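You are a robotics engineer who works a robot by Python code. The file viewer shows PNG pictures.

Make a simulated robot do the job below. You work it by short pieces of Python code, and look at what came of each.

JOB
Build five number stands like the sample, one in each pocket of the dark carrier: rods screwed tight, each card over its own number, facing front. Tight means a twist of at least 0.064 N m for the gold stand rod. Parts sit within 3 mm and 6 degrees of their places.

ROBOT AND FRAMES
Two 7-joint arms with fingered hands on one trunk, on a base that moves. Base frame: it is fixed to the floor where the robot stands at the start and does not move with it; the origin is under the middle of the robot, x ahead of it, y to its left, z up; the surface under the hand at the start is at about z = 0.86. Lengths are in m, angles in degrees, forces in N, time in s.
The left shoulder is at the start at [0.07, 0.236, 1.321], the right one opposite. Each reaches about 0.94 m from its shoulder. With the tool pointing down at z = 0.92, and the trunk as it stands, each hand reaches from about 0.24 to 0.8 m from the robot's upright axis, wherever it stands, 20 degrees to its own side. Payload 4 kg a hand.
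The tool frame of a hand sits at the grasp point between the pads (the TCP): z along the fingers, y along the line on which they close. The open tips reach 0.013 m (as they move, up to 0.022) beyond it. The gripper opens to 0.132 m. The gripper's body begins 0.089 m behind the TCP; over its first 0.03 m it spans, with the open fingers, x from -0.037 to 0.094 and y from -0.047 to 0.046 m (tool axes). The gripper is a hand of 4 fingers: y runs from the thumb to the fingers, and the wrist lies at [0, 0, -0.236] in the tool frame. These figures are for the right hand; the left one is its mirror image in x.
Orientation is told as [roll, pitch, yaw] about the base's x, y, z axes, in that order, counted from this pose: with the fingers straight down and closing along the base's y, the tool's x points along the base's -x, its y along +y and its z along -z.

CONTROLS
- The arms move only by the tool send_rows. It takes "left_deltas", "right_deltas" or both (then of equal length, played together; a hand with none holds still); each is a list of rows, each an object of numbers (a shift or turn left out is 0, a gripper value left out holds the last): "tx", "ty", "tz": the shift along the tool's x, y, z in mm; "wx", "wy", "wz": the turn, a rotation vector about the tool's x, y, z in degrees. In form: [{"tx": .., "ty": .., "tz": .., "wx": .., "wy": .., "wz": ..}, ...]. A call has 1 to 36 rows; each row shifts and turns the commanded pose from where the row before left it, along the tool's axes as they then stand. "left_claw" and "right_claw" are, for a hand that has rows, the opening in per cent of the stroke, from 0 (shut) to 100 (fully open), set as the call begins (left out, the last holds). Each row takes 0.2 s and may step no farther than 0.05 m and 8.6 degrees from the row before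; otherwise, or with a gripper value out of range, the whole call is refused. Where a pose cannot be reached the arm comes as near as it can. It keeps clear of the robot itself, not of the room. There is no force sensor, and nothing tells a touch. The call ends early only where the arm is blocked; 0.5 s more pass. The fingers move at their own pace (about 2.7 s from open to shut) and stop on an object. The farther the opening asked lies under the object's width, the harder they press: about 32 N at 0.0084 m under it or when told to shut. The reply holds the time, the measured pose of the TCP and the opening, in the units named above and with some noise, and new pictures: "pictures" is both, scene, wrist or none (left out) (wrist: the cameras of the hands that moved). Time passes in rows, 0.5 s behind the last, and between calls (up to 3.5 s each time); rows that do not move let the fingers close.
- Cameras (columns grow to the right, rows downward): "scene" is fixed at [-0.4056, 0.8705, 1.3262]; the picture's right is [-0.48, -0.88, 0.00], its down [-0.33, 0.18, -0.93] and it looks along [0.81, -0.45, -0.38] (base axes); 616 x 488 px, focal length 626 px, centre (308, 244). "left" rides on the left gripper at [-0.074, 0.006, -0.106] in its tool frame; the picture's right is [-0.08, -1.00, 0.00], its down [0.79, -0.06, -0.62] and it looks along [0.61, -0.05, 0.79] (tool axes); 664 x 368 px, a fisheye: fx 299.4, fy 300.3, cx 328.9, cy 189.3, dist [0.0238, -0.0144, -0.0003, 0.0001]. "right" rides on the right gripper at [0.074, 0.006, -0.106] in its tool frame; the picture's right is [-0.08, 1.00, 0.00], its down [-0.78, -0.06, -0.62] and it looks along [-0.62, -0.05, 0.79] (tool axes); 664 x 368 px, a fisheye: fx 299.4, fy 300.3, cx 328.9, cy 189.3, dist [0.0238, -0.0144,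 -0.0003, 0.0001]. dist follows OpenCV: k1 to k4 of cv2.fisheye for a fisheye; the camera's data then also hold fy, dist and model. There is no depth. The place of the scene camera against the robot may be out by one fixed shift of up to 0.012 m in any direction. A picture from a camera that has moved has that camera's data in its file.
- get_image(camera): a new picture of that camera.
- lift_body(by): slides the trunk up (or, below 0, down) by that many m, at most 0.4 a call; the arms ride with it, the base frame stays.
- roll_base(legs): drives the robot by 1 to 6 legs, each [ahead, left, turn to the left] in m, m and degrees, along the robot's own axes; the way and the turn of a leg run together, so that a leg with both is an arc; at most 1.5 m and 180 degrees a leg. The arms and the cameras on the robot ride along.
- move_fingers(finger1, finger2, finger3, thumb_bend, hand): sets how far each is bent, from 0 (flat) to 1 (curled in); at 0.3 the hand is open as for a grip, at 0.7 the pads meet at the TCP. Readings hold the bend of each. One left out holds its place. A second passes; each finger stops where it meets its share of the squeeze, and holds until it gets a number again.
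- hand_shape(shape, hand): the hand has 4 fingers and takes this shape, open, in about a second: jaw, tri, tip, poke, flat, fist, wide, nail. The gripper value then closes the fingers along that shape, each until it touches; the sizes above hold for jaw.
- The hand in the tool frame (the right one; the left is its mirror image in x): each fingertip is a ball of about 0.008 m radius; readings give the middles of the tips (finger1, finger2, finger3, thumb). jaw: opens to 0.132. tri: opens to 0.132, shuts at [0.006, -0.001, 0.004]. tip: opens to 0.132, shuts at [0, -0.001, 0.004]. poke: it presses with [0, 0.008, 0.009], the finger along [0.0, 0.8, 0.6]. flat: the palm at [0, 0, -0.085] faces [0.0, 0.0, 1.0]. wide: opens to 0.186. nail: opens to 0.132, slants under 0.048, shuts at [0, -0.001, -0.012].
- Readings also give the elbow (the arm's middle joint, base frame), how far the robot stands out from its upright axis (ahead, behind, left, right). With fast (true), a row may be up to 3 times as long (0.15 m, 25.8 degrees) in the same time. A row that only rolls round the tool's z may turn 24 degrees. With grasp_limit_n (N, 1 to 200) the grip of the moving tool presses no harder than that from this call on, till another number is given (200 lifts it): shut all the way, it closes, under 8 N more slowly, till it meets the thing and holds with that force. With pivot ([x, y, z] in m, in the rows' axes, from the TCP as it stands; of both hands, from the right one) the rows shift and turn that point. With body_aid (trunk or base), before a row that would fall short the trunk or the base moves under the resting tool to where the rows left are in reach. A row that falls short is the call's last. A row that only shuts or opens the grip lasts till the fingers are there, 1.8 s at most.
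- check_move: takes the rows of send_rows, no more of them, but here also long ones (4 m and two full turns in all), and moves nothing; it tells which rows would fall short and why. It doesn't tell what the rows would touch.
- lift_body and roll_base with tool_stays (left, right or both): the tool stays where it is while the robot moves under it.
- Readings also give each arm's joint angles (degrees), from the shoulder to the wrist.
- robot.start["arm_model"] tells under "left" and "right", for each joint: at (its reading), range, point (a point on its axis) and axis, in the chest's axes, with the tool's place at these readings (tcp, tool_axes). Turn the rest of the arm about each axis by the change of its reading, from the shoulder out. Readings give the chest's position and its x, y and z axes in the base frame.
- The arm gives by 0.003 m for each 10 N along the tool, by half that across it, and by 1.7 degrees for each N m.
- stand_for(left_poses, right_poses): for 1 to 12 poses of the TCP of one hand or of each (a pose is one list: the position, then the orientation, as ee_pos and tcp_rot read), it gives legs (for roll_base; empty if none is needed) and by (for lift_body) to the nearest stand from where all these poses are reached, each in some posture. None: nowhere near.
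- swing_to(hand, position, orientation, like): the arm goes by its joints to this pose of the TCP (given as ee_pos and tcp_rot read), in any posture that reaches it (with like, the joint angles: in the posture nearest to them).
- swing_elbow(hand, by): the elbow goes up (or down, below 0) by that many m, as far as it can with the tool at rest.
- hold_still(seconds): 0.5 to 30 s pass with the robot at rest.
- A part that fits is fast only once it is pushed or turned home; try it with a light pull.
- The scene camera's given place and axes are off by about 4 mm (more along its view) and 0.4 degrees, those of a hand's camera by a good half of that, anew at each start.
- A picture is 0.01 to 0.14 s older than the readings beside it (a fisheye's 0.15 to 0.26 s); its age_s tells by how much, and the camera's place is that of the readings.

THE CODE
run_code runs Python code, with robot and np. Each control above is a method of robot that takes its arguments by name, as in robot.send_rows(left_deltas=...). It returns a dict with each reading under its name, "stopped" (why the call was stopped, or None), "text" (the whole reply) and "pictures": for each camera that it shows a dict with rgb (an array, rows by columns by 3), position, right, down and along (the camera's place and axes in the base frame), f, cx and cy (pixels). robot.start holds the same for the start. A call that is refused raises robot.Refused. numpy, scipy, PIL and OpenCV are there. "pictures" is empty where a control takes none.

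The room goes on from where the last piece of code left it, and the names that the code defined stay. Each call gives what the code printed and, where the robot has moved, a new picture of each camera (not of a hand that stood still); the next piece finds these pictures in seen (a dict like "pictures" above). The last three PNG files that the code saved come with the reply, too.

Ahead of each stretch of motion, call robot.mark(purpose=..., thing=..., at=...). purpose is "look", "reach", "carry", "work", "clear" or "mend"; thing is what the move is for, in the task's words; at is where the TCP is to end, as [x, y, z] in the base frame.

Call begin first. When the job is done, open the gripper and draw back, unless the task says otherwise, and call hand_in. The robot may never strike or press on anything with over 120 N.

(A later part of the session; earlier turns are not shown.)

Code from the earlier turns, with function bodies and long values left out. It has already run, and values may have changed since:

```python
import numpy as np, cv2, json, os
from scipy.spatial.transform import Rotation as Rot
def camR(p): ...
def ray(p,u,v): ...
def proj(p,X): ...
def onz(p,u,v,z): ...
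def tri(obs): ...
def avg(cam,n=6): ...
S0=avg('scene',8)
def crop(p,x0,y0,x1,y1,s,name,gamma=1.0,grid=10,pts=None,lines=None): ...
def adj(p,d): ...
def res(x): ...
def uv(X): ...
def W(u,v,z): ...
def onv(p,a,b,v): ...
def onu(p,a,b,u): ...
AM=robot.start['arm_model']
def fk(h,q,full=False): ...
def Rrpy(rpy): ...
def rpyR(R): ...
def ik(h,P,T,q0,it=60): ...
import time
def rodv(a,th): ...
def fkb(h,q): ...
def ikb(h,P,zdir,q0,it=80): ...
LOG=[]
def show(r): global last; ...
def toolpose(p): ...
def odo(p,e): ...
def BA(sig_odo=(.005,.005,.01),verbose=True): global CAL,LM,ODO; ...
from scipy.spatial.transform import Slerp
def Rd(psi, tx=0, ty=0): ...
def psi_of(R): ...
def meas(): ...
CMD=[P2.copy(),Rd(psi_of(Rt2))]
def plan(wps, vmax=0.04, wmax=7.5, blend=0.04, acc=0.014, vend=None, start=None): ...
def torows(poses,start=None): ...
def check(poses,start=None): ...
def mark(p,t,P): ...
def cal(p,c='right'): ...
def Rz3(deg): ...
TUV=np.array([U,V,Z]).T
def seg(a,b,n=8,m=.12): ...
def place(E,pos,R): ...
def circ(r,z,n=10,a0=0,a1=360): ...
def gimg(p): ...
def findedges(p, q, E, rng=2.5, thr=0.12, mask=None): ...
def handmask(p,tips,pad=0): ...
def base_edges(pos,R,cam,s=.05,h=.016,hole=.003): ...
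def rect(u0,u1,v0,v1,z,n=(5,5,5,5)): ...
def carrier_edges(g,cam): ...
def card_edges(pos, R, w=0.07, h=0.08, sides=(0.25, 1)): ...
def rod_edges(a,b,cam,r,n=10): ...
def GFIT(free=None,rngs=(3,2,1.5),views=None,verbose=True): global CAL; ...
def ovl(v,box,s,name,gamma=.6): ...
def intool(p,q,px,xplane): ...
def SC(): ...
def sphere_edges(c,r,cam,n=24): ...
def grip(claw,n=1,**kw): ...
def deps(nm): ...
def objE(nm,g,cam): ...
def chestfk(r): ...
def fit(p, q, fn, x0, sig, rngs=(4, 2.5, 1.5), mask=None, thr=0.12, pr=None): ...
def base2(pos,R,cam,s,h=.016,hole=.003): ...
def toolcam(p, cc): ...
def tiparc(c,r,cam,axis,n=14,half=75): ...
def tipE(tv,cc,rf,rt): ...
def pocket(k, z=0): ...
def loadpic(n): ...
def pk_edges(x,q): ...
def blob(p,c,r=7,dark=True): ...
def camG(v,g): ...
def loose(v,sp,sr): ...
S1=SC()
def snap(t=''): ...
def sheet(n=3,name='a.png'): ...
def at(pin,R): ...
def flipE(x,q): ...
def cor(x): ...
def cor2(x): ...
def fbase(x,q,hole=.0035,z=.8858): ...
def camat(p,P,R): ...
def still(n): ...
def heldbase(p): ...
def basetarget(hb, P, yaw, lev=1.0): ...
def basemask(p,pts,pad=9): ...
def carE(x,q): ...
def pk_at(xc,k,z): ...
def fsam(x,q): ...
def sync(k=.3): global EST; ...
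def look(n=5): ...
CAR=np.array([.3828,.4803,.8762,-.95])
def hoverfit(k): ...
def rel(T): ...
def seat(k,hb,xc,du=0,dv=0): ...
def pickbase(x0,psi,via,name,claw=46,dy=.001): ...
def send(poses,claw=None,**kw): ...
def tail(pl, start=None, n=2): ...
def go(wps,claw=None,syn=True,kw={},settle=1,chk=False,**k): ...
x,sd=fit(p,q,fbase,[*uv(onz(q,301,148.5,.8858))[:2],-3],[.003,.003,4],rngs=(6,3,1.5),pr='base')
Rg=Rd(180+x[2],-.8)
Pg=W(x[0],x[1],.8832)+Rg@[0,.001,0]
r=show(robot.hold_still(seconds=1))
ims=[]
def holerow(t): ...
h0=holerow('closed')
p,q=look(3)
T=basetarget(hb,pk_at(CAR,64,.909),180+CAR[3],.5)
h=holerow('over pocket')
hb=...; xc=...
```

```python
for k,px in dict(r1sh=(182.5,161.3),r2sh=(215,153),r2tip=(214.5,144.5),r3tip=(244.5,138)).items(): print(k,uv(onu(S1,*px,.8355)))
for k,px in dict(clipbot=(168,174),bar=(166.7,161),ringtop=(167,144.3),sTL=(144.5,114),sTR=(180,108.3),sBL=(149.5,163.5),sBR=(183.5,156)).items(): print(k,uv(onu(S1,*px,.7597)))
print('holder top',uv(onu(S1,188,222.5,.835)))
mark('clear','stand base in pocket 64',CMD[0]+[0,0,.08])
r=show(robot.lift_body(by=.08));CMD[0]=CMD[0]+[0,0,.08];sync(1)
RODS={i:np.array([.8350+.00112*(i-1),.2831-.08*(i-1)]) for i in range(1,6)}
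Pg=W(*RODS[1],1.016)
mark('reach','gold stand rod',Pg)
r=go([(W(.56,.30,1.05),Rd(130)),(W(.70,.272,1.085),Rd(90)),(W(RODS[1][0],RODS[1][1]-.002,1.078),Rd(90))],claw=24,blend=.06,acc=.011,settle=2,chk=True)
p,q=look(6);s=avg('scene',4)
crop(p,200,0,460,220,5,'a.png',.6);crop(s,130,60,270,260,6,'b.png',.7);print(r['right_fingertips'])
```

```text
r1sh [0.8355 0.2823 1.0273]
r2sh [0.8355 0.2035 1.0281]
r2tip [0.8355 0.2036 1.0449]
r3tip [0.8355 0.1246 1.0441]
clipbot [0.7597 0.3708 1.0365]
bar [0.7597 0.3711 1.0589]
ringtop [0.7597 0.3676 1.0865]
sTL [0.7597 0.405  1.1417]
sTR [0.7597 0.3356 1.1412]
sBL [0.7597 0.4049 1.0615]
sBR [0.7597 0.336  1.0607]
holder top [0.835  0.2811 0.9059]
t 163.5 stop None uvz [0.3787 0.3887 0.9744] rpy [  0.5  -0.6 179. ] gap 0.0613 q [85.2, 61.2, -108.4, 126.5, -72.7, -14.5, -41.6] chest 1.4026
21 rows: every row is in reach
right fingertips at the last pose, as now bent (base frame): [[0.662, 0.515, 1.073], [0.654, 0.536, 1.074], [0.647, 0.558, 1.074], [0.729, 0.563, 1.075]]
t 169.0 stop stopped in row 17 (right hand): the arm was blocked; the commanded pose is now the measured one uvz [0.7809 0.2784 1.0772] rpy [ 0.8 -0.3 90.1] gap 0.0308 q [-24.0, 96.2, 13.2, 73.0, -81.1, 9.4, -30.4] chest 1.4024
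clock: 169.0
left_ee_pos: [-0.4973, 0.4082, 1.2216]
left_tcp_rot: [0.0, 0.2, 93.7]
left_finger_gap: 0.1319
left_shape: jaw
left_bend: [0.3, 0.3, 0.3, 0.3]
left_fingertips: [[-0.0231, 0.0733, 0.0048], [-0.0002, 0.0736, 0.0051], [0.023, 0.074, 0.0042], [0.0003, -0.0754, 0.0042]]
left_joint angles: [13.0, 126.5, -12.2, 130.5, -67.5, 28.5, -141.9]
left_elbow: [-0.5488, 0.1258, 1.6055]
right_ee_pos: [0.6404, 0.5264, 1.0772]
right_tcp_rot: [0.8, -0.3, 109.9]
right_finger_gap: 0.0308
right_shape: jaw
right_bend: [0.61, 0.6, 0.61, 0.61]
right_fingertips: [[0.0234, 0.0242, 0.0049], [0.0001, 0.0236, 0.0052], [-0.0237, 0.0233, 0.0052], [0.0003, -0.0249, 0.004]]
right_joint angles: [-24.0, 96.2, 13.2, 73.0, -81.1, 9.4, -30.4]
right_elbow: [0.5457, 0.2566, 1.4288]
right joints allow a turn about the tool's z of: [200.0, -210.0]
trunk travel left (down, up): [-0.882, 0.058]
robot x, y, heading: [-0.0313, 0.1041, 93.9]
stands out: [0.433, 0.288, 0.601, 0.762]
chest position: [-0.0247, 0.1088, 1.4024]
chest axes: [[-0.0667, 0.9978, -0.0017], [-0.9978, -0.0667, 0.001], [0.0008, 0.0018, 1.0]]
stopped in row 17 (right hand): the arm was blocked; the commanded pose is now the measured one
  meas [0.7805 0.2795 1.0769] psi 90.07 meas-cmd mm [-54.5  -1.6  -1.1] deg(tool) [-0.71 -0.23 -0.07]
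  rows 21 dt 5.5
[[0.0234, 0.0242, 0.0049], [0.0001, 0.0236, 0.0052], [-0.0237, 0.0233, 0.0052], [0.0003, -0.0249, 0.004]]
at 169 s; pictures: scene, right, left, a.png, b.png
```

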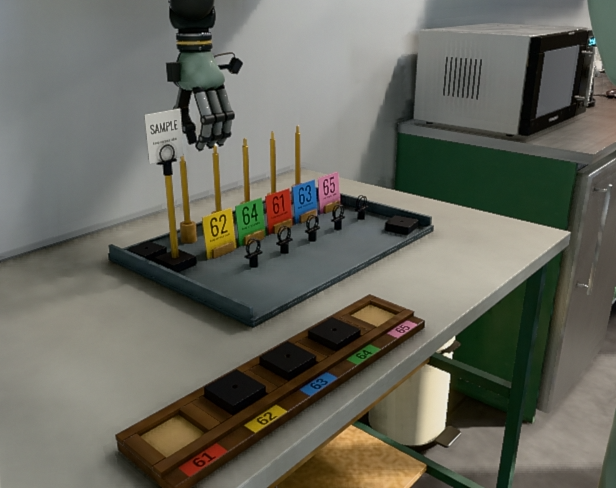

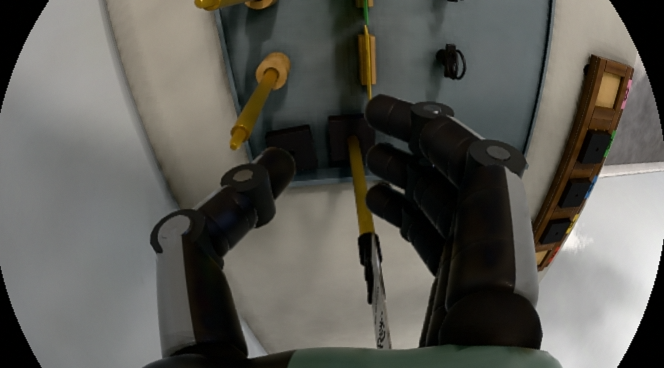

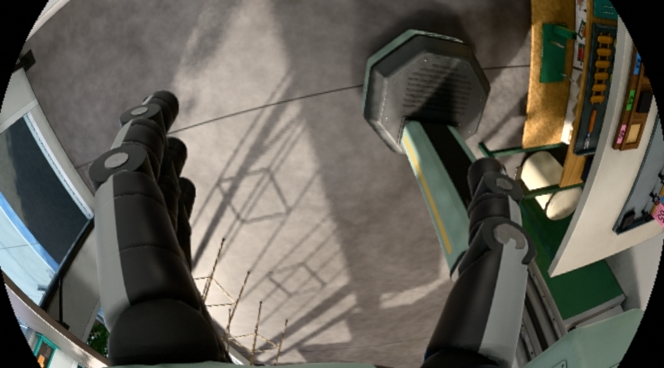

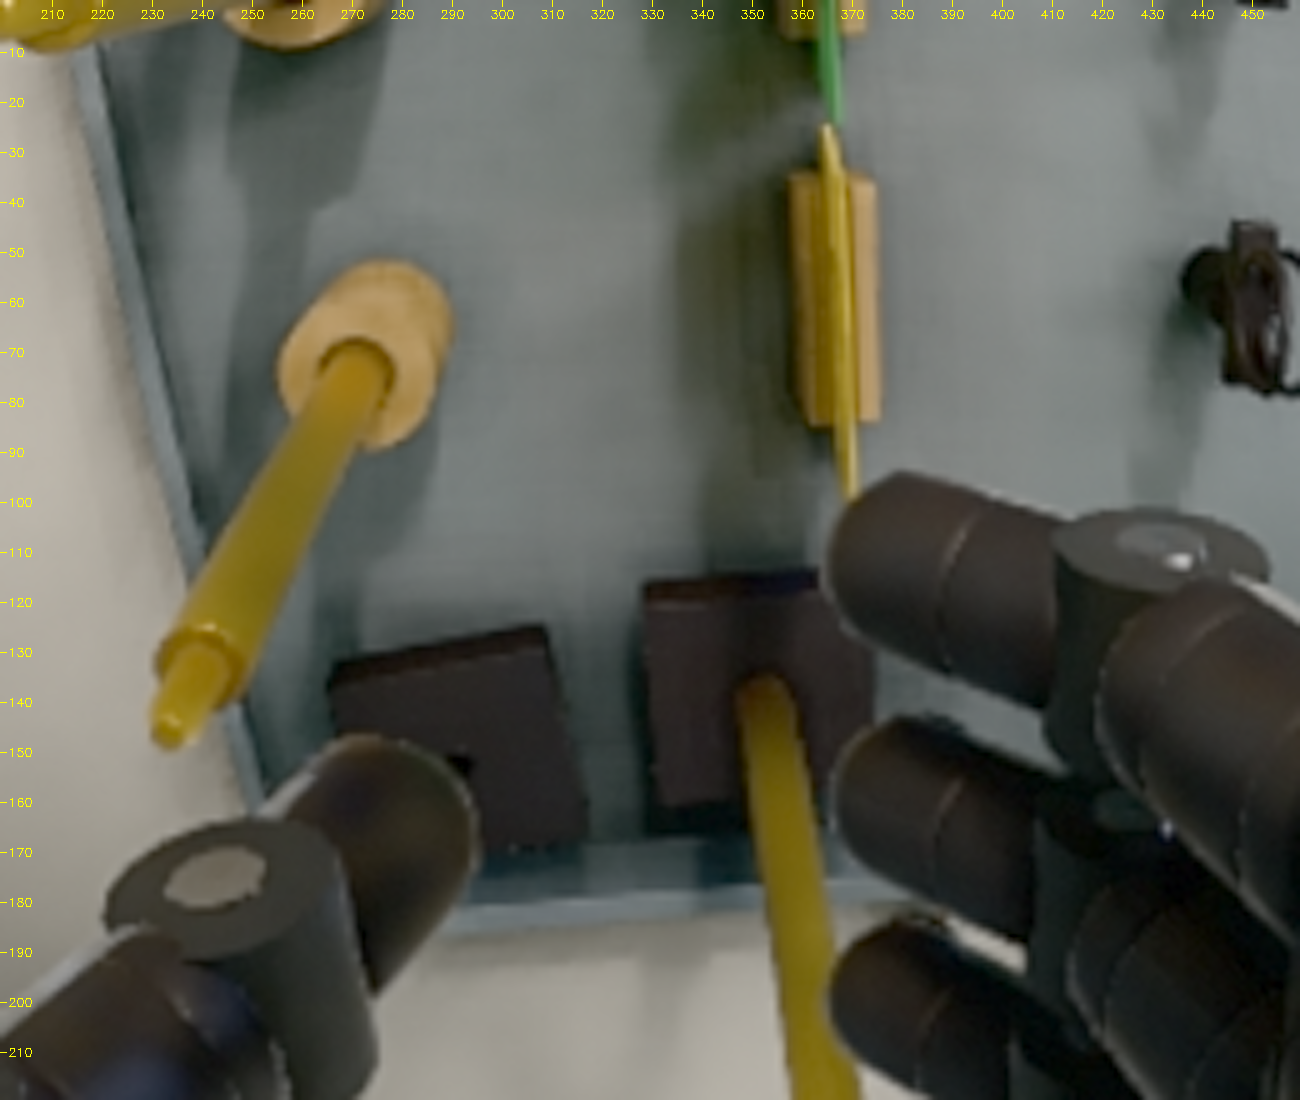

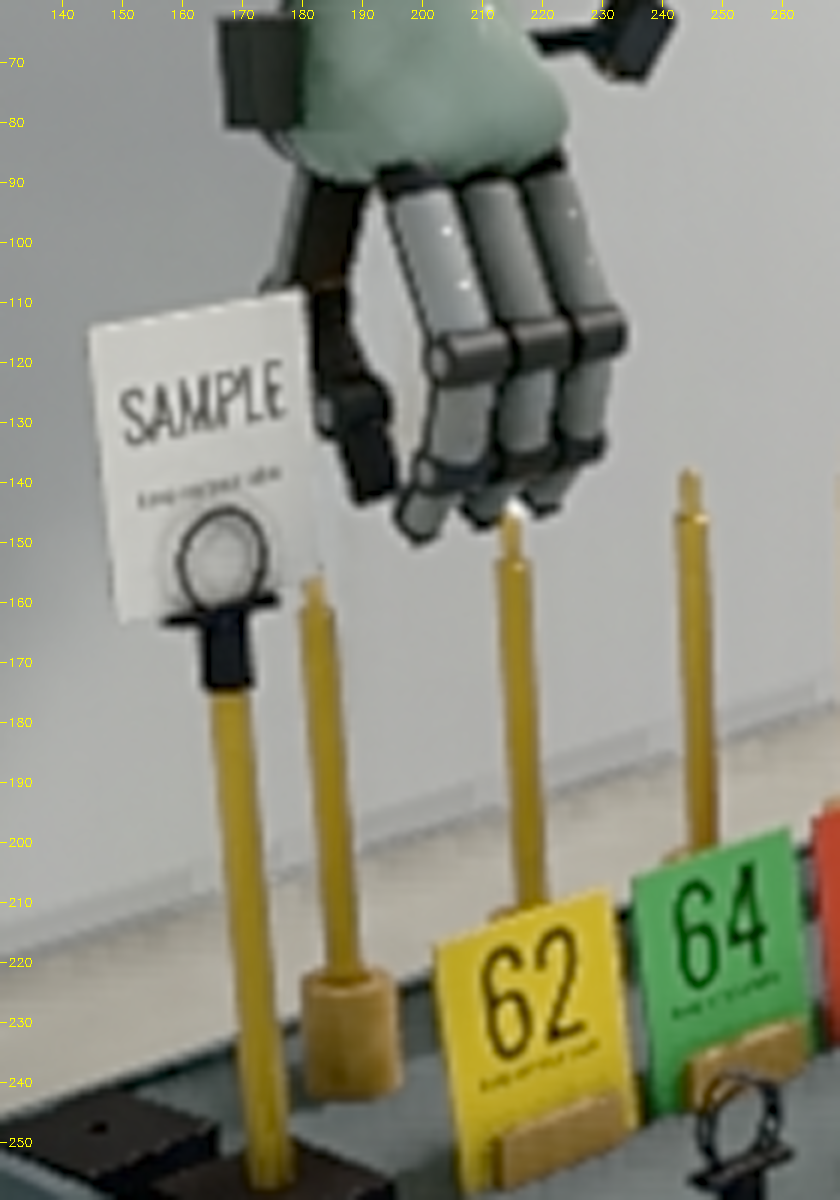

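```python
def tochest(l,P,R):
    A=np.array(l['chest axes']).T;return A.T@(P-np.array(l['chest position'])),A.T@R
def jac(q):
    P,T,pts,ax=fkb('right',np.array([q],float));P,T,pts,ax=P[0],T[0],pts[0],ax[0]
    return P,T,np.vstack([np.cross(ax,P-pts).T,ax.T]),pts
RG=np.array(AM['right']['range'])
def simq(l,poses,wt=np.ones(7),k=0.,band=12,kc=0.,sub=2):
    q=np.array(l['right_joint angles'],float);P0,T0,_,_=jac(q);Pc,Rc=tochest(l,np.array(l['right_ee_pos']),Rrpy(l['right_tcp_rot']));off=P0-Pc;out=[q.copy()];prev=(Pc,Rc)
    for P,R in poses:
        Pn,Rn=tochest(l,P,R);sl=Slerp([0,1],Rot.from_matrix([prev[1],Rn]))
        for s in range(1,sub+1):
            Pt=prev[0]+(Pn-prev[0])*s/sub+off;Rt=sl(s/sub).as_matrix()
            for it in range(4):
                p_,t_,J,_=jac(q);e=np.r_[Pt-p_,Rot.from_matrix(Rt@t_.T).as_rotvec()];J=J.copy();J[3:]*=.3;e[3:]*=.3
                Wi=np.diag(1/wt);Ji=Wi@J.T@np.linalg.inv(J@Wi@J.T+1e-5*np.eye(6))
                g=k*(np.clip(RG[:,0]+band-q,0,None)-np.clip(q-RG[:,1]+band,0,None))+kc*(RG.mean(1)-q)
                q=np.clip(q+np.degrees(Ji@e)+(np.eye(7)-Ji@J)@g*(it<2),RG[:,0],RG[:,1])
        out.append(q.copy());prev=(Pn,Rn)
    return np.array(out)
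def LG(t): return min(LOG,key=lambda l:abs(l['clock']-t))
def PO(l): return [np.array(l['right_ee_pos']),Rrpy(l['right_tcp_rot'])]
cases=[(5.1,9.3,[(W(.45,.46,1.04),Rd(86))]),(9.3,11,[]),(14.1,25.2,[(W(.588,.375,.947),Rd(85)),(W(.383,.66,.948),Rd(89))]),(42.2,43.6,[]),(48.9,52.1,[(W(.558,.354,.934),Rd(178)),(W(.54,.56,.935),Rd(148))]),(69,73.5,[(W(.57,.255,.915),Rd(180))]),(103.8,107.7,[(W(.45,.36,.911),Rd(89))]),(129.6,134.2,[(W(.383,.569,.946),Rd(90)),(W(.53,.33,.96),Rd(135))]),(136.9,144,[(W(.585,.106,.907),Rd(172)),(W(.52,.29,.911),Rd(179))]),(163.5,169,[(W(.56,.30,1.05),Rd(130)),(W(.70,.272,1.085),Rd(90))])]
for a,b,via in cases:
    la,lb=LG(a),LG(b);pl=plan(via+[tuple(PO(lb))],start=PO(la),vmax=.03)
    Q=simq(la,pl);print(a,'start',np.round(Q[0]),'\n   real',np.round(lb['right_joint angles']),'minnorm',np.round(Q[-1]),'q5min',Q[:,4].min().round(),'maxstep',np.abs(np.diff(Q,axis=0)).max(0).round()[:4])
```

```text
5.1 start [ 121.   -9. -119.   72.  -67.   40.   81.] 
   real [ 122.   81. -132.  109.  -79.    1.   11.] minnorm [ 135.   79. -147.  110.  -76.    3.   11.] q5min -76.0 maxstep [1. 5. 3. 6.]
9.3 start [ 122.   81. -132.  109.  -79.    1.   11.] 
   real [  99.   78. -124.  103.  -65.   -4.   13.] minnorm [ 109.   75. -137.  104.  -61.   -2.   15.] q5min -79.0 maxstep [4. 2. 1. 2.]
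14.1 start [  99.   78. -124.  102.  -64.   -2.   12.] 
   real [  94.   25. -115.   68.  -68.   14.   30.] minnorm [  93.   24. -115.   67.  -68.   13.   30.] q5min -75.0 maxstep [3. 5. 2. 6.]
42.2 start [ 110.   80. -129.  112.  -73.   -4.  -74.] 
   real [ 102.   79. -127.  110.  -67.   -6.  -76.] minnorm [ 105.   78. -132.  110.  -65.   -6.  -75.] q5min -73.0 maxstep [2. 1. 1. 1.]
48.9 start [ 103.   79. -126.  110.  -68.   -5.  -75.] 
   real [  91.   46. -115.   74.  -68.    8.  -44.] minnorm [  93.   45. -119.   74.  -66.   10.  -43.] q5min -74.0 maxstep [3. 5. 1. 6.]
69 start [  93.   98. -118.  118.  -69.  -12.  -88.] 
   real [ 73. 104. -88. 126. -77.  -5.   6.] minnorm [  98.  105. -106.  126.  -84.   -7.    5.] q5min -84.0 maxstep [1. 2. 2. 2.]
103.8 start [ 100.   95. -120.  117.  -73.   -9.    6.] 
   real [  92.   49. -112.  111.  -70.   -5.   45.] minnorm [  95.   48. -116.  111.  -67.   -4.   46.] q5min -73.0 maxstep [1. 6. 1. 4.]
129.6 start [  91.   37. -112.   91.  -68.    1.   39.] 
   real [  75.  123. -104.  124.  -64.   -8. -100.] minnorm [ 100.  128. -112.  122.  -82.  -13. -104.] q5min -84.0 maxstep [2. 6. 1. 5.]
136.9 start [  75.  120. -110.  122.  -58.  -10. -101.] 
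   real [  88.   60. -110.  128.  -74.  -13.  -39.] minnorm [ 79.  61. -99. 126. -78. -15. -40.] q5min -78.0 maxstep [1. 5. 3. 2.]
163.5 start [  85.   61. -108.  126.  -73.  -14.  -42.] 
   real [-24.  96.  13.  73. -81.   9. -30.] minnorm [ 85.  87. -86.  69. -84.   1. -34.] q5min -84.0 maxstep [3. 5. 3. 9.]
at 169 s; pictures: none, as the robot has not moved
```

```python
rng_=np.random.default_rng(0)
def allik(Pc,n=120):
    # many tool-down solutions for each chest-frame point
    q0=rng_.uniform(RG[:,0],RG[:,1],(len(Pc)*n,7));q0[:,4]=-50;q0[:,5]*=.4;P=np.repeat(Pc,n,0);q=q0;zd=np.array([0,0,-1.])
    for i in range(45):
        p,t,pts,ax=fkb('right',q);z=t[:,:,2];w=np.cross(z,zd);e=np.c_[P-p,.3*np.einsum('ni,nij->nj',w,t[:,:,:2])]
        J=np.concatenate([np.cross(ax,p[:,None]-pts),.3*np.einsum('nki,nij->nkj',ax,t[:,:,:2])],2).transpose(0,2,1)
        at_=((q<=RG[:,0]+1e-6)|(q>=RG[:,1]-1e-6));J=J*np.where(at_,.1,1)[:,None,:]
        dq=np.einsum('nji,nj->ni',J,np.linalg.solve(J@J.transpose(0,2,1)+2e-4*np.eye(5),e[...,None])[...,0])
        dq*=np.minimum(1,.5/np.maximum(np.abs(dq).max(1),1e-9))[:,None];q=np.clip(q+np.degrees(dq),RG[:,0],RG[:,1])
    p,t,pts,ax=fkb('right',q);err=np.linalg.norm(P-p,axis=1)+.3*np.linalg.norm(t[:,:,2]-zd,axis=1)
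    mg=np.where(err<.001,np.minimum(q-RG[:,0],RG[:,1]-q)[:,:6].min(1),-1);return q.reshape(len(Pc),n,7),mg.reshape(len(Pc),n)
def chestpts(pts,su,sv,hd,cz):
    Rz=Rz3(hd);c=np.array([su,sv,0])-Rz@[.066,-.238,0];return (np.array(pts)-c-[0,0,cz])@Rz
def report(pts,su,sv,hd,cz,n=150):
    q,mg=allik(chestpts(pts,su,sv,hd,cz),n);s=f'{su} {sv} {hd} {cz}: '
    for qq,m in zip(q,mg):
        f=np.where(qq[:,1]<82,m,-1);i=f.argmax();j=m.argmax();s+=f'| {f[i]:3.0f}({qq[i,1]:3.0f}) any {m[j]:3.0f}({qq[j,0]:4.0f},{qq[j,1]:3.0f}) '
    print(s)
pts=[(.835,.283,1.016),(.835,.283,1.11),(.62,.30,1.11),(.382,.48,1.11),(.382,.48,1.03)]
print(uv(np.array([-.0247,.1088,0])+Rz3(93.9)@[.066,-.238,0]))
for su,sv,hd in[(.26,.105,74),(.26,.105,60),(.29,.03,75),(.29,.03,60),(.30,.08,50)]:
    for cz in(1.25,1.32,1.40,1.46): report(pts,su,sv,hd,cz)
```

```text
[0.2606 0.109  0.    ]
0.26 0.105 74 1.25: |  25( 36) any  25( 133, 36) |  31( 34) any  31( 139, 34) |  22( -1) any  22( 148, -1) |  13( 39) any  13( 147, 39) |   9( 40) any  11( -50,135) 
0.26 0.105 74 1.32: |  24( 38) any  29( -37,117) |  28( 35) any  28( 129, 35) |  24(  5) any  24( 146,  5) |  15( 43) any  15( 135, 43) |  17( 45) any  17( 122, 45) 
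0.26 0.105 74 1.4: |  15( 42) any  15( -51,120) |  19( 39) any  29( -35,118) |  25(  7) any  27(  -2,119) |  18( 45) any  18( 122, 45) |  20( 45) any  20( 108, 45) 
0.26 0.105 74 1.46: |  21( 73) any  21(  85, 73) |  24( 39) any  24( 110, 39) |  25(  3) any  30( -11,115) |  19( 45) any  19( 113, 45) |  21( 45) any  21(  97, 45) 
0.26 0.105 60 1.25: |  25( 23) any  25( 120, 23) |  23( 24) any  23( 132, 24) |  13(-10) any  16(  -7,131) |  16( 30) any  16( 140, 30) |  21( 30) any  21( 132, 30) 
0.26 0.105 60 1.32: |  23( 24) any  23( 112, 24) |  18( 23) any  18( 120, 23) |  15( -8) any  21( -14,126) |  19( 31) any  19( 131, 31) |  22( 30) any  22( 121, 30) 
0.26 0.105 60 1.4: |  20( 26) any  20( 101, 26) |  21( 23) any  21( 111, 23) |  16( -7) any  25( -25,121) |  20( 31) any  20( 119, 31) |  21( 30) any  21( 108, 30) 
0.26 0.105 60 1.46: |  22( 58) any  22(  88, 58) |  18( 26) any  18( 108, 26) |  15( -8) any  28( -37,117) |  21( 30) any  21( 112, 30) |  24( 30) any  24(  98, 30) 
0.29 0.03 75 1.25: |  25( 29) any  25( 122, 29) |  22( 29) any  22( 133, 29) |  20( -3) any  20( 150, -3) |  15( 29) any  15( 139, 29) |  17( 32) any  17( 128, 32) 
0.29 0.03 75 1.32: |  25( 31) any  25( 114, 31) |  23( 30) any  23( 131, 30) |  21( -2) any  21( 140, -2) |  18( 32) any  18( 129, 32) |  19( 33) any  19( 119, 33) 
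0.29 0.03 75 1.4: |  20( 33) any  20( 103, 33) |  22( 31) any  23( -43,124) |  15( -8) any  26( -21,121) |  19( 33) any  19( 118, 33) |  21( 34) any  21( 106, 34) 
0.29 0.03 75 1.46: |  21( 66) any  21(  87, 66) |  25( 31) any  25( 106, 31) |  16(  2) any  30( -33,117) |  21( 34) any  21( 109, 34) |  22( 32) any  22(  98, 32) 
0.29 0.03 60 1.25: |  22( 16) any  22( 118, 16) |  10( 19) any  10( 135, 19) |   6(-17) any  13( -23,134) |  21( 16) any  21( 138, 16) |  19( 16) any  19( 130, 16) 
0.29 0.03 60 1.32: |  17( 15) any  17( 106, 15) |  18( 17) any  18( 124, 17) |   7(-16) any  17( -30,130) |  19( 19) any  19( 126, 19) |  23( 18) any  23( 118, 18) 
0.29 0.03 60 1.4: |  18( 53) any  18(  99, 53) |  14( 15) any  14( 107, 15) |  11(-12) any  21( -43,125) |  20( 17) any  20( 120, 17) |  23( 18) any  23( 106, 18) 
0.29 0.03 60 1.46: |  20( 51) any  20(  90, 51) |  13( 54) any  13( 103, 54) |  15( 62) any  17( -49,130) |  23( 18) any  23( 109, 18) |  24( 17) any  24(  97, 17) 
0.3 0.08 50 1.25: |  10( 10) any  14( -52,133) |   5( 12) any   7( -43,140) |   5( 51) any  14( -22,133) |  28( 15) any  28( 142, 15) |  27( 14) any  27( 130, 14) 
0.3 0.08 50 1.32: |  22(  6) any  22( 112,  6) |   8(  4) any  12( -49,135) |   7( 55) any  17( -31,130) |  26( 14) any  26( 133, 14) |  24( 12) any  24( 122, 12) 
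0.3 0.08 50 1.4: |  17( 52) any  17( 103, 52) |  22(  5) any  22( 112,  5) |  11( 60) any  20( -44,127) |  26( 14) any  26( 119, 14) |  25( 12) any  25( 107, 12) 
0.3 0.08 50 1.46: |  22(  7) any  22(  90,  7) |  16( 53) any  16( 107, 53) |  15( 59) any  16( -50,131) |  26( 13) any  26( 110, 13) |  25( 12) any  25(  98, 12)
at 169 s; pictures: none, as the robot has not moved
```

```python
s=avg('scene',8)
for nm,(x0,y0,x1,y1) in dict(sample=(140,120,178,180),rod1=(176,160,200,245),rod2=(208,155,226,205),trayL=(104,238,140,275),trayR=(395,195,440,245),cards=(200,205,335,240)).items():
    a=cv2.cvtColor(S0['frgb'],cv2.COLOR_RGB2GRAY)[y0:y1,x0:x1];b=cv2.cvtColor(s['frgb'],cv2.COLOR_RGB2GRAY)[y0:y1,x0:x1]
    w=np.eye(2,3,dtype=np.float32);cc,w=cv2.findTransformECC(a.copy(),b.copy(),w,cv2.MOTION_TRANSLATION);print(nm,round(cc,3),w[:,2])
def report2(pts,su,sv,hd,cz,n=200):
    q,mg=allik(chestpts(pts,su,sv,hd,cz),n);o=[]
    for cond in(lambda qq:(qq[:,1]<75)&(qq[:,0]>60),lambda qq:(qq[:,1]>105)&(qq[:,0]<60)):
        s=''
        for qq,m in zip(q,mg):
            f=np.where(cond(qq),m,-1);i=f.argmax();s+=f'|{f[i]:3.0f}({qq[i,0]:4.0f},{qq[i,1]:4.0f},{qq[i,2]:4.0f})' if f[i]>=0 else '|        -         '
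        o.append(s)
    print(su,sv,hd,cz,'A',o[0],'\n                   B',o[1])
pts=[(.835,.283,1.016),(.835,.283,1.11),(.72,.28,1.11),(.6,.34,1.11),(.49,.42,1.09),(.382,.48,1.07),(.382,.48,1.03)]
for cz in(1.2,1.26,1.32,1.40): report2(pts,.26,.109,74,cz)
```

```text
sample 0.988 [-0.0628 -0.1845]
rod1 0.998 [-0.0385 -0.0182]
rod2 0.954 [-0.0567 -0.3652]
trayL 0.99 [-0.2045 -0.0519]
trayR 0.988 [-0.4147 -0.1569]
cards 0.969 [-0.4087 -0.1347]
0.26 0.109 74 1.2 A | 32( 135,  34, 115)| 24( 146,  34, 116)| 20( 150,  12, 110)| 15( 144,  -8, 108)|  7( 159, -14, 140)| 13( 148,  40,-134)| 13( 141,  42,-131) 
                   B | 20( -26, 126, -14)| 12( -29, 135, -20)| 11(   1, 136, -19)| 11(   3, 136,  -4)| 12( -14, 134,  23)|  9( -36, 138,  51)|  9( -38, 138,  48)
0.26 0.109 74 1.26 A | 30( 126,  36, 116)| 28( 142,  34, 118)| 30( 140,  13, 108)| 20( 148,  -3, 121)|  2( 150,  59,-140)| 14( 140,  42,-133)| 15( 134,  44,-132) 
                   B | 24( -29, 123, -15)| 18( -26, 129, -16)| 17(   1, 130, -22)| 15(   1, 132,  -8)| 17( -19, 130,  22)| 11( -44, 136,  52)| 12( -50, 135,  53)
0.26 0.109 74 1.32 A | 27( 118,  38, 120)| 30( 130,  35, 115)| 35( 135,  16, 112)| 23( 143,   0, 124)|  8( 142, -14, 139)| 16( 130,  44,-131)| 17( 122,  45,-128) 
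                   B | 30( -36, 117,  -8)| 22( -27, 124, -13)| 22(   0, 125, -24)| 21(  -3, 126,  -9)| 20( -27, 127,  22)| 11( -50, 136,  49)| 10( -54, 137,  47)
0.26 0.109 74 1.4 A | 24( 101,  39, 122)| 24( 124,  38, 123)| 32( 124,  19, 115)| 21( 130,   3, 126)|  9( 128,  64,-138)| 18( 116,  46,-128)| 20( 109,  45,-127) 
                   B | 16( -50, 120, -14)| 28( -34, 119, -11)| 28(  -5, 119, -26)| 27( -12, 120, -10)| 23( -42, 123,  26)|  8( -58, 139,  43)|  5( -61, 142,  37)
at 169 s; pictures: none, as the robot has not moved
```

```python
def Bmap(z,n=60):
    xs=np.arange(-.20,.76,.04);ys=np.arange(-.92,-.07,.04);GX,GY=np.meshgrid(xs,ys);P=np.c_[GX.ravel(),GY.ravel(),np.full(GX.size,z)]
    best=np.full(len(P),-1.)
    for s in([-30,122,-10,80,-60,30,0],[-45,135,45,110,-60,0,0],[10,125,-30,120,-60,-10,0],[-20,130,10,60,-50,60,0]):
        q,err,mg,_=ikb('right',P,np.array([0,0,-1.]),s);best=np.maximum(best,np.where((err<.002)&(q[:,1]>103)&(q[:,0]<60),mg.min(1),-1))
    return xs,ys,best.reshape(GX.shape)
from scipy.interpolate import RegularGridInterpolator as RGI
zs=np.array([-.56,-.48,-.40,-.32,-.24,-.16,-.08]);t0=time.time()
BM=[Bmap(z) for z in zs];BI=RGI((zs,BM[0][1],BM[0][0]),np.array([b[2] for b in BM]),bounds_error=False,fill_value=-1);print(time.time()-t0)
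def bm(pts,su,sv,hd,cz):
    c=chestpts(pts,su,sv,hd,cz);return BI(c[:,::-1])
PK={k:uv(pk_at(CAR,k,0))[:2] for k in range(61,66)}
def poses(ks,rods,clips,cards):
    o=[(*PK[k],z) for k in ks for z in(1.03,1.10,1.165)]+[(*RODS[i],z) for i in rods for z in(1.016,1.11)]+[(.657,.28-.08*(i-1),.905) for i in clips]+[(.746,.281-.08*(i-1),.945) for i in cards]
    return np.array(o)
for nm,ps in dict(all=poses(range(61,66),range(1,6),range(1,6),range(1,6)),left=poses([61,62,63],[1,2,3],[1,2,3],[1,3,4]),left2=poses([61,62],[2,3],[1,2],[1,3]),right=poses([64,65],[4,5],[4,5],[2,5]),right3=poses([63,64,65],[4,5],[3,4,5],[2,4,5])).items():
    res_=[(bm(ps,su,sv,hd,cz).min(),su,sv,hd,cz) for su in(.22,.26,.30,.33) for sv in np.arange(-.15,.26,.04) for hd in(74,85,95,105,115) for cz in(1.26,1.30,1.34,1.38,1.42,1.46)]
    res_.sort(reverse=True);print(nm,[tuple(np.round(r_,2).tolist()) for r_ in res_[:6]])
```

```text
20.590396881103516
all [(0.69, 0.22, 0.05, 105.0, 1.38), (0.42, 0.26, 0.05, 105.0, 1.38), (0.38, 0.22, 0.09, 95.0, 1.38), (0.01, 0.26, 0.05, 105.0, 1.34), (-0.02, 0.22, 0.09, 95.0, 1.34), (-0.23, 0.22, 0.09, 95.0, 1.3)]
left [(11.4, 0.22, 0.17, 105.0, 1.34), (10.64, 0.26, 0.17, 105.0, 1.34), (9.82, 0.22, 0.17, 105.0, 1.3), (9.71, 0.22, 0.13, 105.0, 1.34), (9.63, 0.3, 0.17, 105.0, 1.38), (9.48, 0.26, 0.09, 115.0, 1.34)]
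left2 [(14.93, 0.3, 0.21, 105.0, 1.38), (14.88, 0.22, 0.21, 105.0, 1.34), (14.73, 0.22, 0.25, 95.0, 1.34), (13.95, 0.33, 0.21, 105.0, 1.38), (13.56, 0.26, 0.25, 95.0, 1.34), (13.55, 0.3, 0.13, 115.0, 1.38)]
right [(17.83, 0.3, -0.07, 115.0, 1.38), (17.72, 0.33, -0.07, 115.0, 1.38), (17.59, 0.22, -0.07, 105.0, 1.38), (16.69, 0.3, -0.11, 115.0, 1.38), (16.68, 0.26, -0.07, 105.0, 1.38), (16.56, 0.3, -0.07, 115.0, 1.42)]
right3 [(13.08, 0.3, -0.03, 115.0, 1.38), (12.57, 0.3, -0.03, 115.0, 1.34), (12.29, 0.26, -0.07, 115.0, 1.38), (12.27, 0.22, -0.07, 115.0, 1.34), (12.12, 0.33, -0.03, 115.0, 1.38), (11.73, 0.26, -0.03, 105.0, 1.38)]
at 169 s; pictures: none, as the robot has not moved
```

```python
def Amap(z):
    xs=np.arange(-.04,.80,.04);ys=np.arange(-.88,.21,.04);GX,GY=np.meshgrid(xs,ys);P=np.c_[GX.ravel(),GY.ravel(),np.full(GX.size,z)]
    best=np.full(len(P),-1.);Q=np.zeros((len(P),7))
    for s in([100,50,-120,100,-68,0,0],[90,20,-115,70,-68,15,0],[110,60,-130,60,-65,30,0],[80,70,-105,120,-65,-10,0]):
        q,err,mg,_=ikb('right',P,np.array([0,0,-1.]),s);m=np.where((err<.002)&(q[:,0]>45)&(q[:,2]<-50),np.minimum(mg.min(1),np.clip(88-q[:,1],0,None)),-1);Q[m>best]=q[m>best];best=np.maximum(best,m)
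    return xs,ys,best.reshape(GX.shape),Q.reshape(*GX.shape,7)
zsA=np.array([-.60,-.52,-.44,-.36,-.28,-.20])
AMp=[Amap(z) for z in zsA];AI=RGI((zsA,AMp[0][1],AMp[0][0]),np.array([b[2] for b in AMp]),bounds_error=False,fill_value=-1)
def am(pts,su,sv,hd,cz): return AI(chestpts(pts,su,sv,hd,cz)[:,::-1])
for nm,ps in dict(all=poses(range(61,66),range(1,6),range(1,6),range(1,6)),left=poses([61,62,63],[1,2,3],[1,2,3],[1,3,4]),left2=poses([61,62],[1,2,3],[1,2],[1,3]),right=poses([64,65],[4,5],[4,5],[2,5]),right3=poses([63,64,65],[3,4,5],[3,4,5],[2,4,5])).items():
    res_=[(am(ps,su,sv,hd,cz).min(),su,sv,hd,cz) for su in(.18,.22,.26,.30,.33) for sv in np.arange(-.15,.26,.04) for hd in(25,32,40,48,56,64,74) for cz in(1.38,1.42,1.455)]
    res_.sort(reverse=True);print(nm,[tuple(np.round(r_,2).tolist()) for r_ in res_[:6]]);print('   ',am(ps,*res_[0][1:]).round().astype(int))
```

```text
all [(0.66, 0.22, 0.05, 40.0, 1.38), (0.35, 0.22, 0.05, 40.0, 1.42), (0.29, 0.22, 0.09, 32.0, 1.46), (0.17, 0.18, 0.13, 40.0, 1.46), (-0.0, 0.26, 0.05, 40.0, 1.42), (-0.06, 0.22, 0.05, 40.0, 1.46)]
    [ 1  1  1 18 18 18 25 26 26 23 20 20  9  5  5  5  2 14  7 13  6 13  4 11  2 23 23 19  8  1 20 20 19 16  9]
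left [(11.56, 0.22, 0.17, 32.0, 1.46), (11.41, 0.26, 0.17, 32.0, 1.46), (11.11, 0.22, 0.13, 40.0, 1.46), (10.15, 0.22, 0.17, 40.0, 1.46), (9.04, 0.22, 0.21, 32.0, 1.46), (8.97, 0.22, 0.21, 25.0, 1.46)]
    [14 15 16 24 25 26 23 19 16 16 12 18 12 18 12 28 26 17 25 24 19]
left2 [(11.79, 0.22, 0.21, 25.0, 1.46), (11.56, 0.22, 0.17, 32.0, 1.46), (11.41, 0.26, 0.25, 25.0, 1.46), (11.41, 0.26, 0.17, 32.0, 1.46), (11.28, 0.22, 0.21, 32.0, 1.46), (11.11, 0.22, 0.13, 40.0, 1.46)]
    [14 14 15 23 23 23 15 13 17 14 16 12 28 27 25 25]
right [(13.86, 0.26, -0.03, 25.0, 1.46), (13.22, 0.26, -0.07, 32.0, 1.46), (12.89, 0.22, -0.03, 25.0, 1.46), (12.46, 0.26, -0.11, 40.0, 1.46), (12.41, 0.26, -0.03, 32.0, 1.46), (12.08, 0.22, -0.07, 25.0, 1.46)]
    [14 14 16 21 18 16 20 15 20 14 28 24 24 25]
right3 [(11.14, 0.22, 0.01, 32.0, 1.46), (10.96, 0.22, -0.03, 40.0, 1.46), (10.85, 0.22, 0.01, 25.0, 1.46), (10.3, 0.26, -0.03, 40.0, 1.46), (10.09, 0.22, 0.01, 40.0, 1.46), (9.89, 0.26, -0.07, 40.0, 1.46)]
    [17 18 18 24 26 27 21 15 12 15 11 17 12 17 11 28 26 17 25 25 24]
at 169 s; pictures: none, as the robot has not moved
```

```python
def rodaxis(x): 
    d=TUV@np.array([x[3]/1000,x[4]/1000,1.]);return W(*x[:3]),d/np.linalg.norm(d)
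def rodE(x,q,lo=.11,hi=.004,r=.0058,rp=.0035,top=True,n=14):
    T,d=rodaxis(x);c=q['position'];E=[rod_edges(T-d*lo,T-d*hi,c,r,n)]
    if top: E+=[rod_edges(T+d*.004,T+d*.013,c,rp,4),tiparc(T+d*.0135,rp,c,d,5,50)]
    return np.vstack(E)
S1=SC();p,q=look(6)
x,sd=fit([p,s],[q,S1],lambda x,q:rodE(x,q,r=x[5],rp=x[6],top=q is not S1),[*RODS[1],1.0275,0,0,.0058,.0035],[.003,.003,.002,15,15,.0005,.0005],rngs=(5,3,1.5),pr='rod1')
crop(p,210,40,310,160,9,'a.png',.7,pts=proj(q,rodE(x,q,r=x[5],rp=x[6])[:,:3]));xr=x
sync(1)
Ph=W(x[0],x[1],1.105)
r=go([(Ph,Rd(90))],vmax=.01,acc=.005,chk=True)
```

```text
rod1 [ 0.8355  0.2827  1.0249 -0.2997 -1.2068  0.0058  0.0034] sd [0.0002 0.0002 0.0006 2.7119 3.3946 0.0001 0.0001] [(38, 0.11), (28, 0.08)]
10 rows: every row is in reach
right fingertips at the last pose, as now bent (base frame): [[0.675, 0.518, 1.101], [0.668, 0.54, 1.101], [0.661, 0.562, 1.101], [0.714, 0.556, 1.102]]
t 170.4 stop stopped in row 4 (right hand): the arm was blocked; the commanded pose is now the measured one uvz [0.7806 0.276  1.0785] rpy [ 1.1 -0.3 89.7] gap 0.0308 q [-25.4, 98.0, 11.2, 71.9, -78.7, 12.5, -30.2] chest 1.4021
clock: 170.4
left_ee_pos: [-0.5002, 0.4065, 1.2208]
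left_tcp_rot: [-0.1, 0.2, 93.7]
left_finger_gap: 0.1319
left_shape: jaw
left_bend: [0.3, 0.3, 0.3, 0.3]
left_fingertips: [[-0.0231, 0.0733, 0.0048], [-0.0002, 0.0736, 0.0051], [0.023, 0.074, 0.0042], [0.0003, -0.0754, 0.0042]]
left_joint angles: [12.9, 126.6, -12.0, 130.4, -67.6, 28.6, -141.9]
left_elbow: [-0.5496, 0.1253, 1.6068]
right_ee_pos: [0.641, 0.5241, 1.0785]
right_tcp_rot: [1.1, -0.3, 109.5]
right_finger_gap: 0.0308
right_shape: jaw
right_bend: [0.61, 0.6, 0.61, 0.61]
right_fingertips: [[0.0234, 0.0242, 0.0049], [0.0001, 0.0236, 0.0052], [-0.0237, 0.0233, 0.0052], [0.0003, -0.0249, 0.004]]
right_joint angles: [-25.4, 98.0, 11.2, 71.9, -78.7, 12.5, -30.2]
right_elbow: [0.5387, 0.2656, 1.4401]
right joints allow a turn about the tool's z of: [200.0, -210.0]
trunk travel left (down, up): [-0.882, 0.058]
robot x, y, heading: [-0.032, 0.1038, 93.9]
stands out: [0.433, 0.288, 0.604, 0.764]
chest position: [-0.0304, 0.1071, 1.4021]
chest axes: [[-0.0664, 0.9978, -0.0014], [-0.9978, -0.0664, -0.0015], [-0.0016, 0.0013, 1.0]]
stopped in row 4 (right hand): the arm was blocked; the commanded pose is now the measured one
  meas [0.7815 0.276  1.077 ] psi 89.55 meas-cmd mm [-54.   -6.8 -28. ] deg(tool) [-1.05 -0.31  0.45]
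  rows 10 dt 1.4
at 170 s; pictures: scene, left, a.png
```

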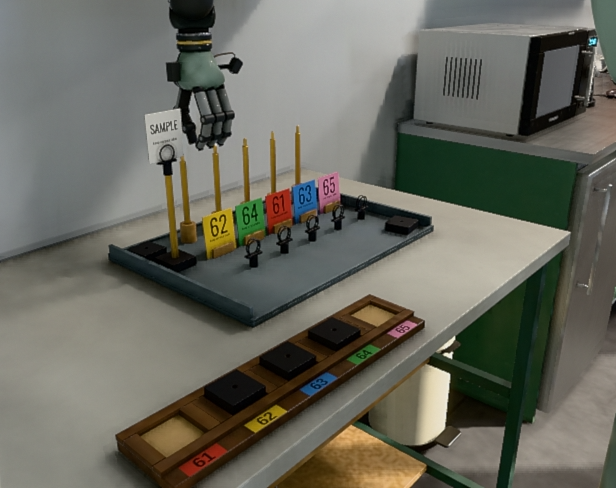

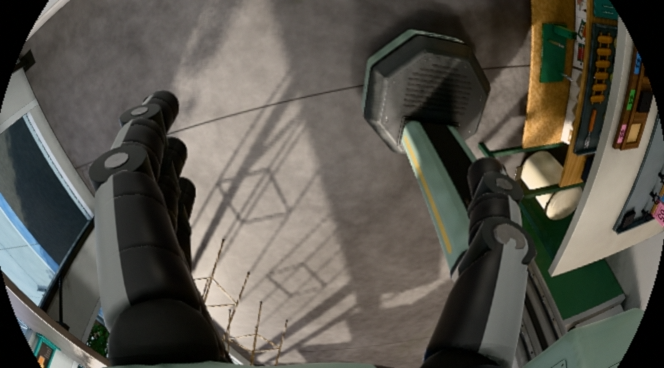

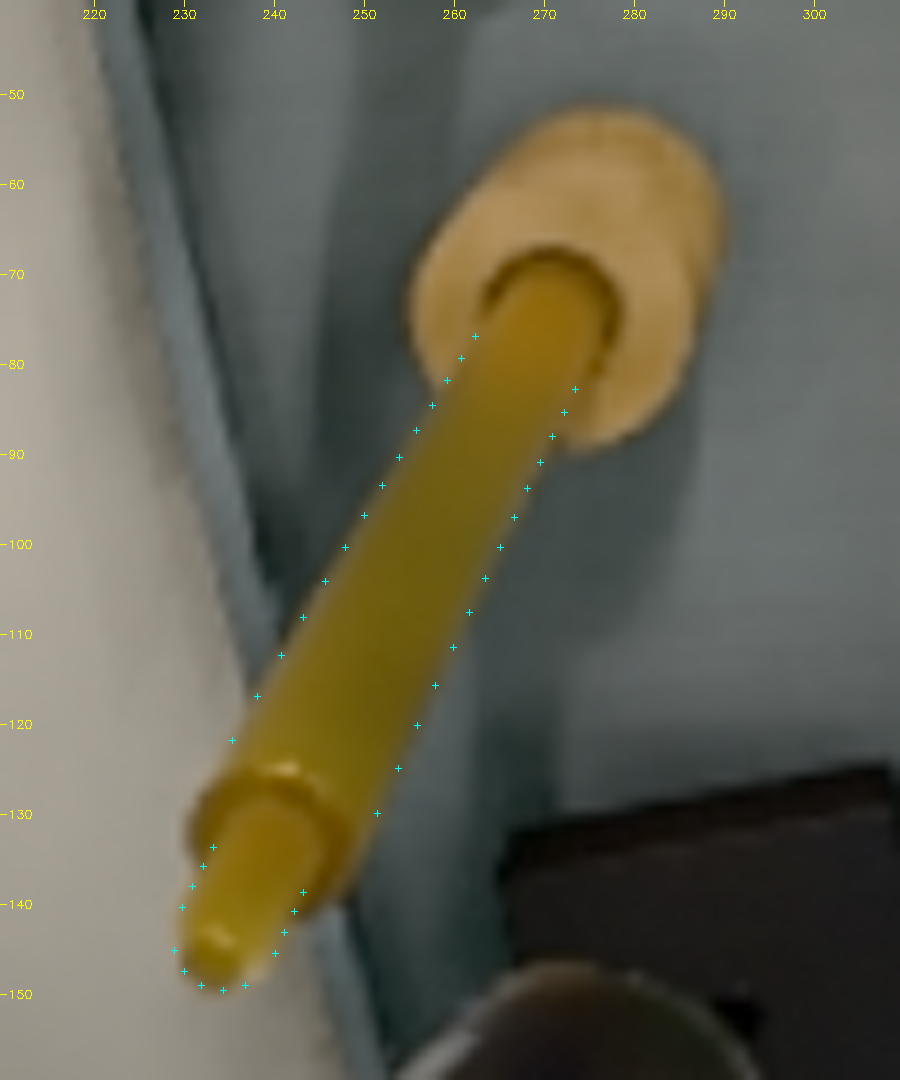

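```python
import time, inspect
from PIL import Image
ps={}
for c in ['scene','left','right']:
    r=robot.get_image(camera=c)
    ps[c]=r['pictures'][c]
    Image.fromarray(ps[c]['rgb']).resize((ps[c]['rgb'].shape[1]*2,ps[c]['rgb'].shape[0]*2),Image.LANCZOS).save(f'now_{c}.png')
print(r['text'])
```

```text
taken
at 170 s; pictures: now_scene.png, now_left.png, now_right.png
```

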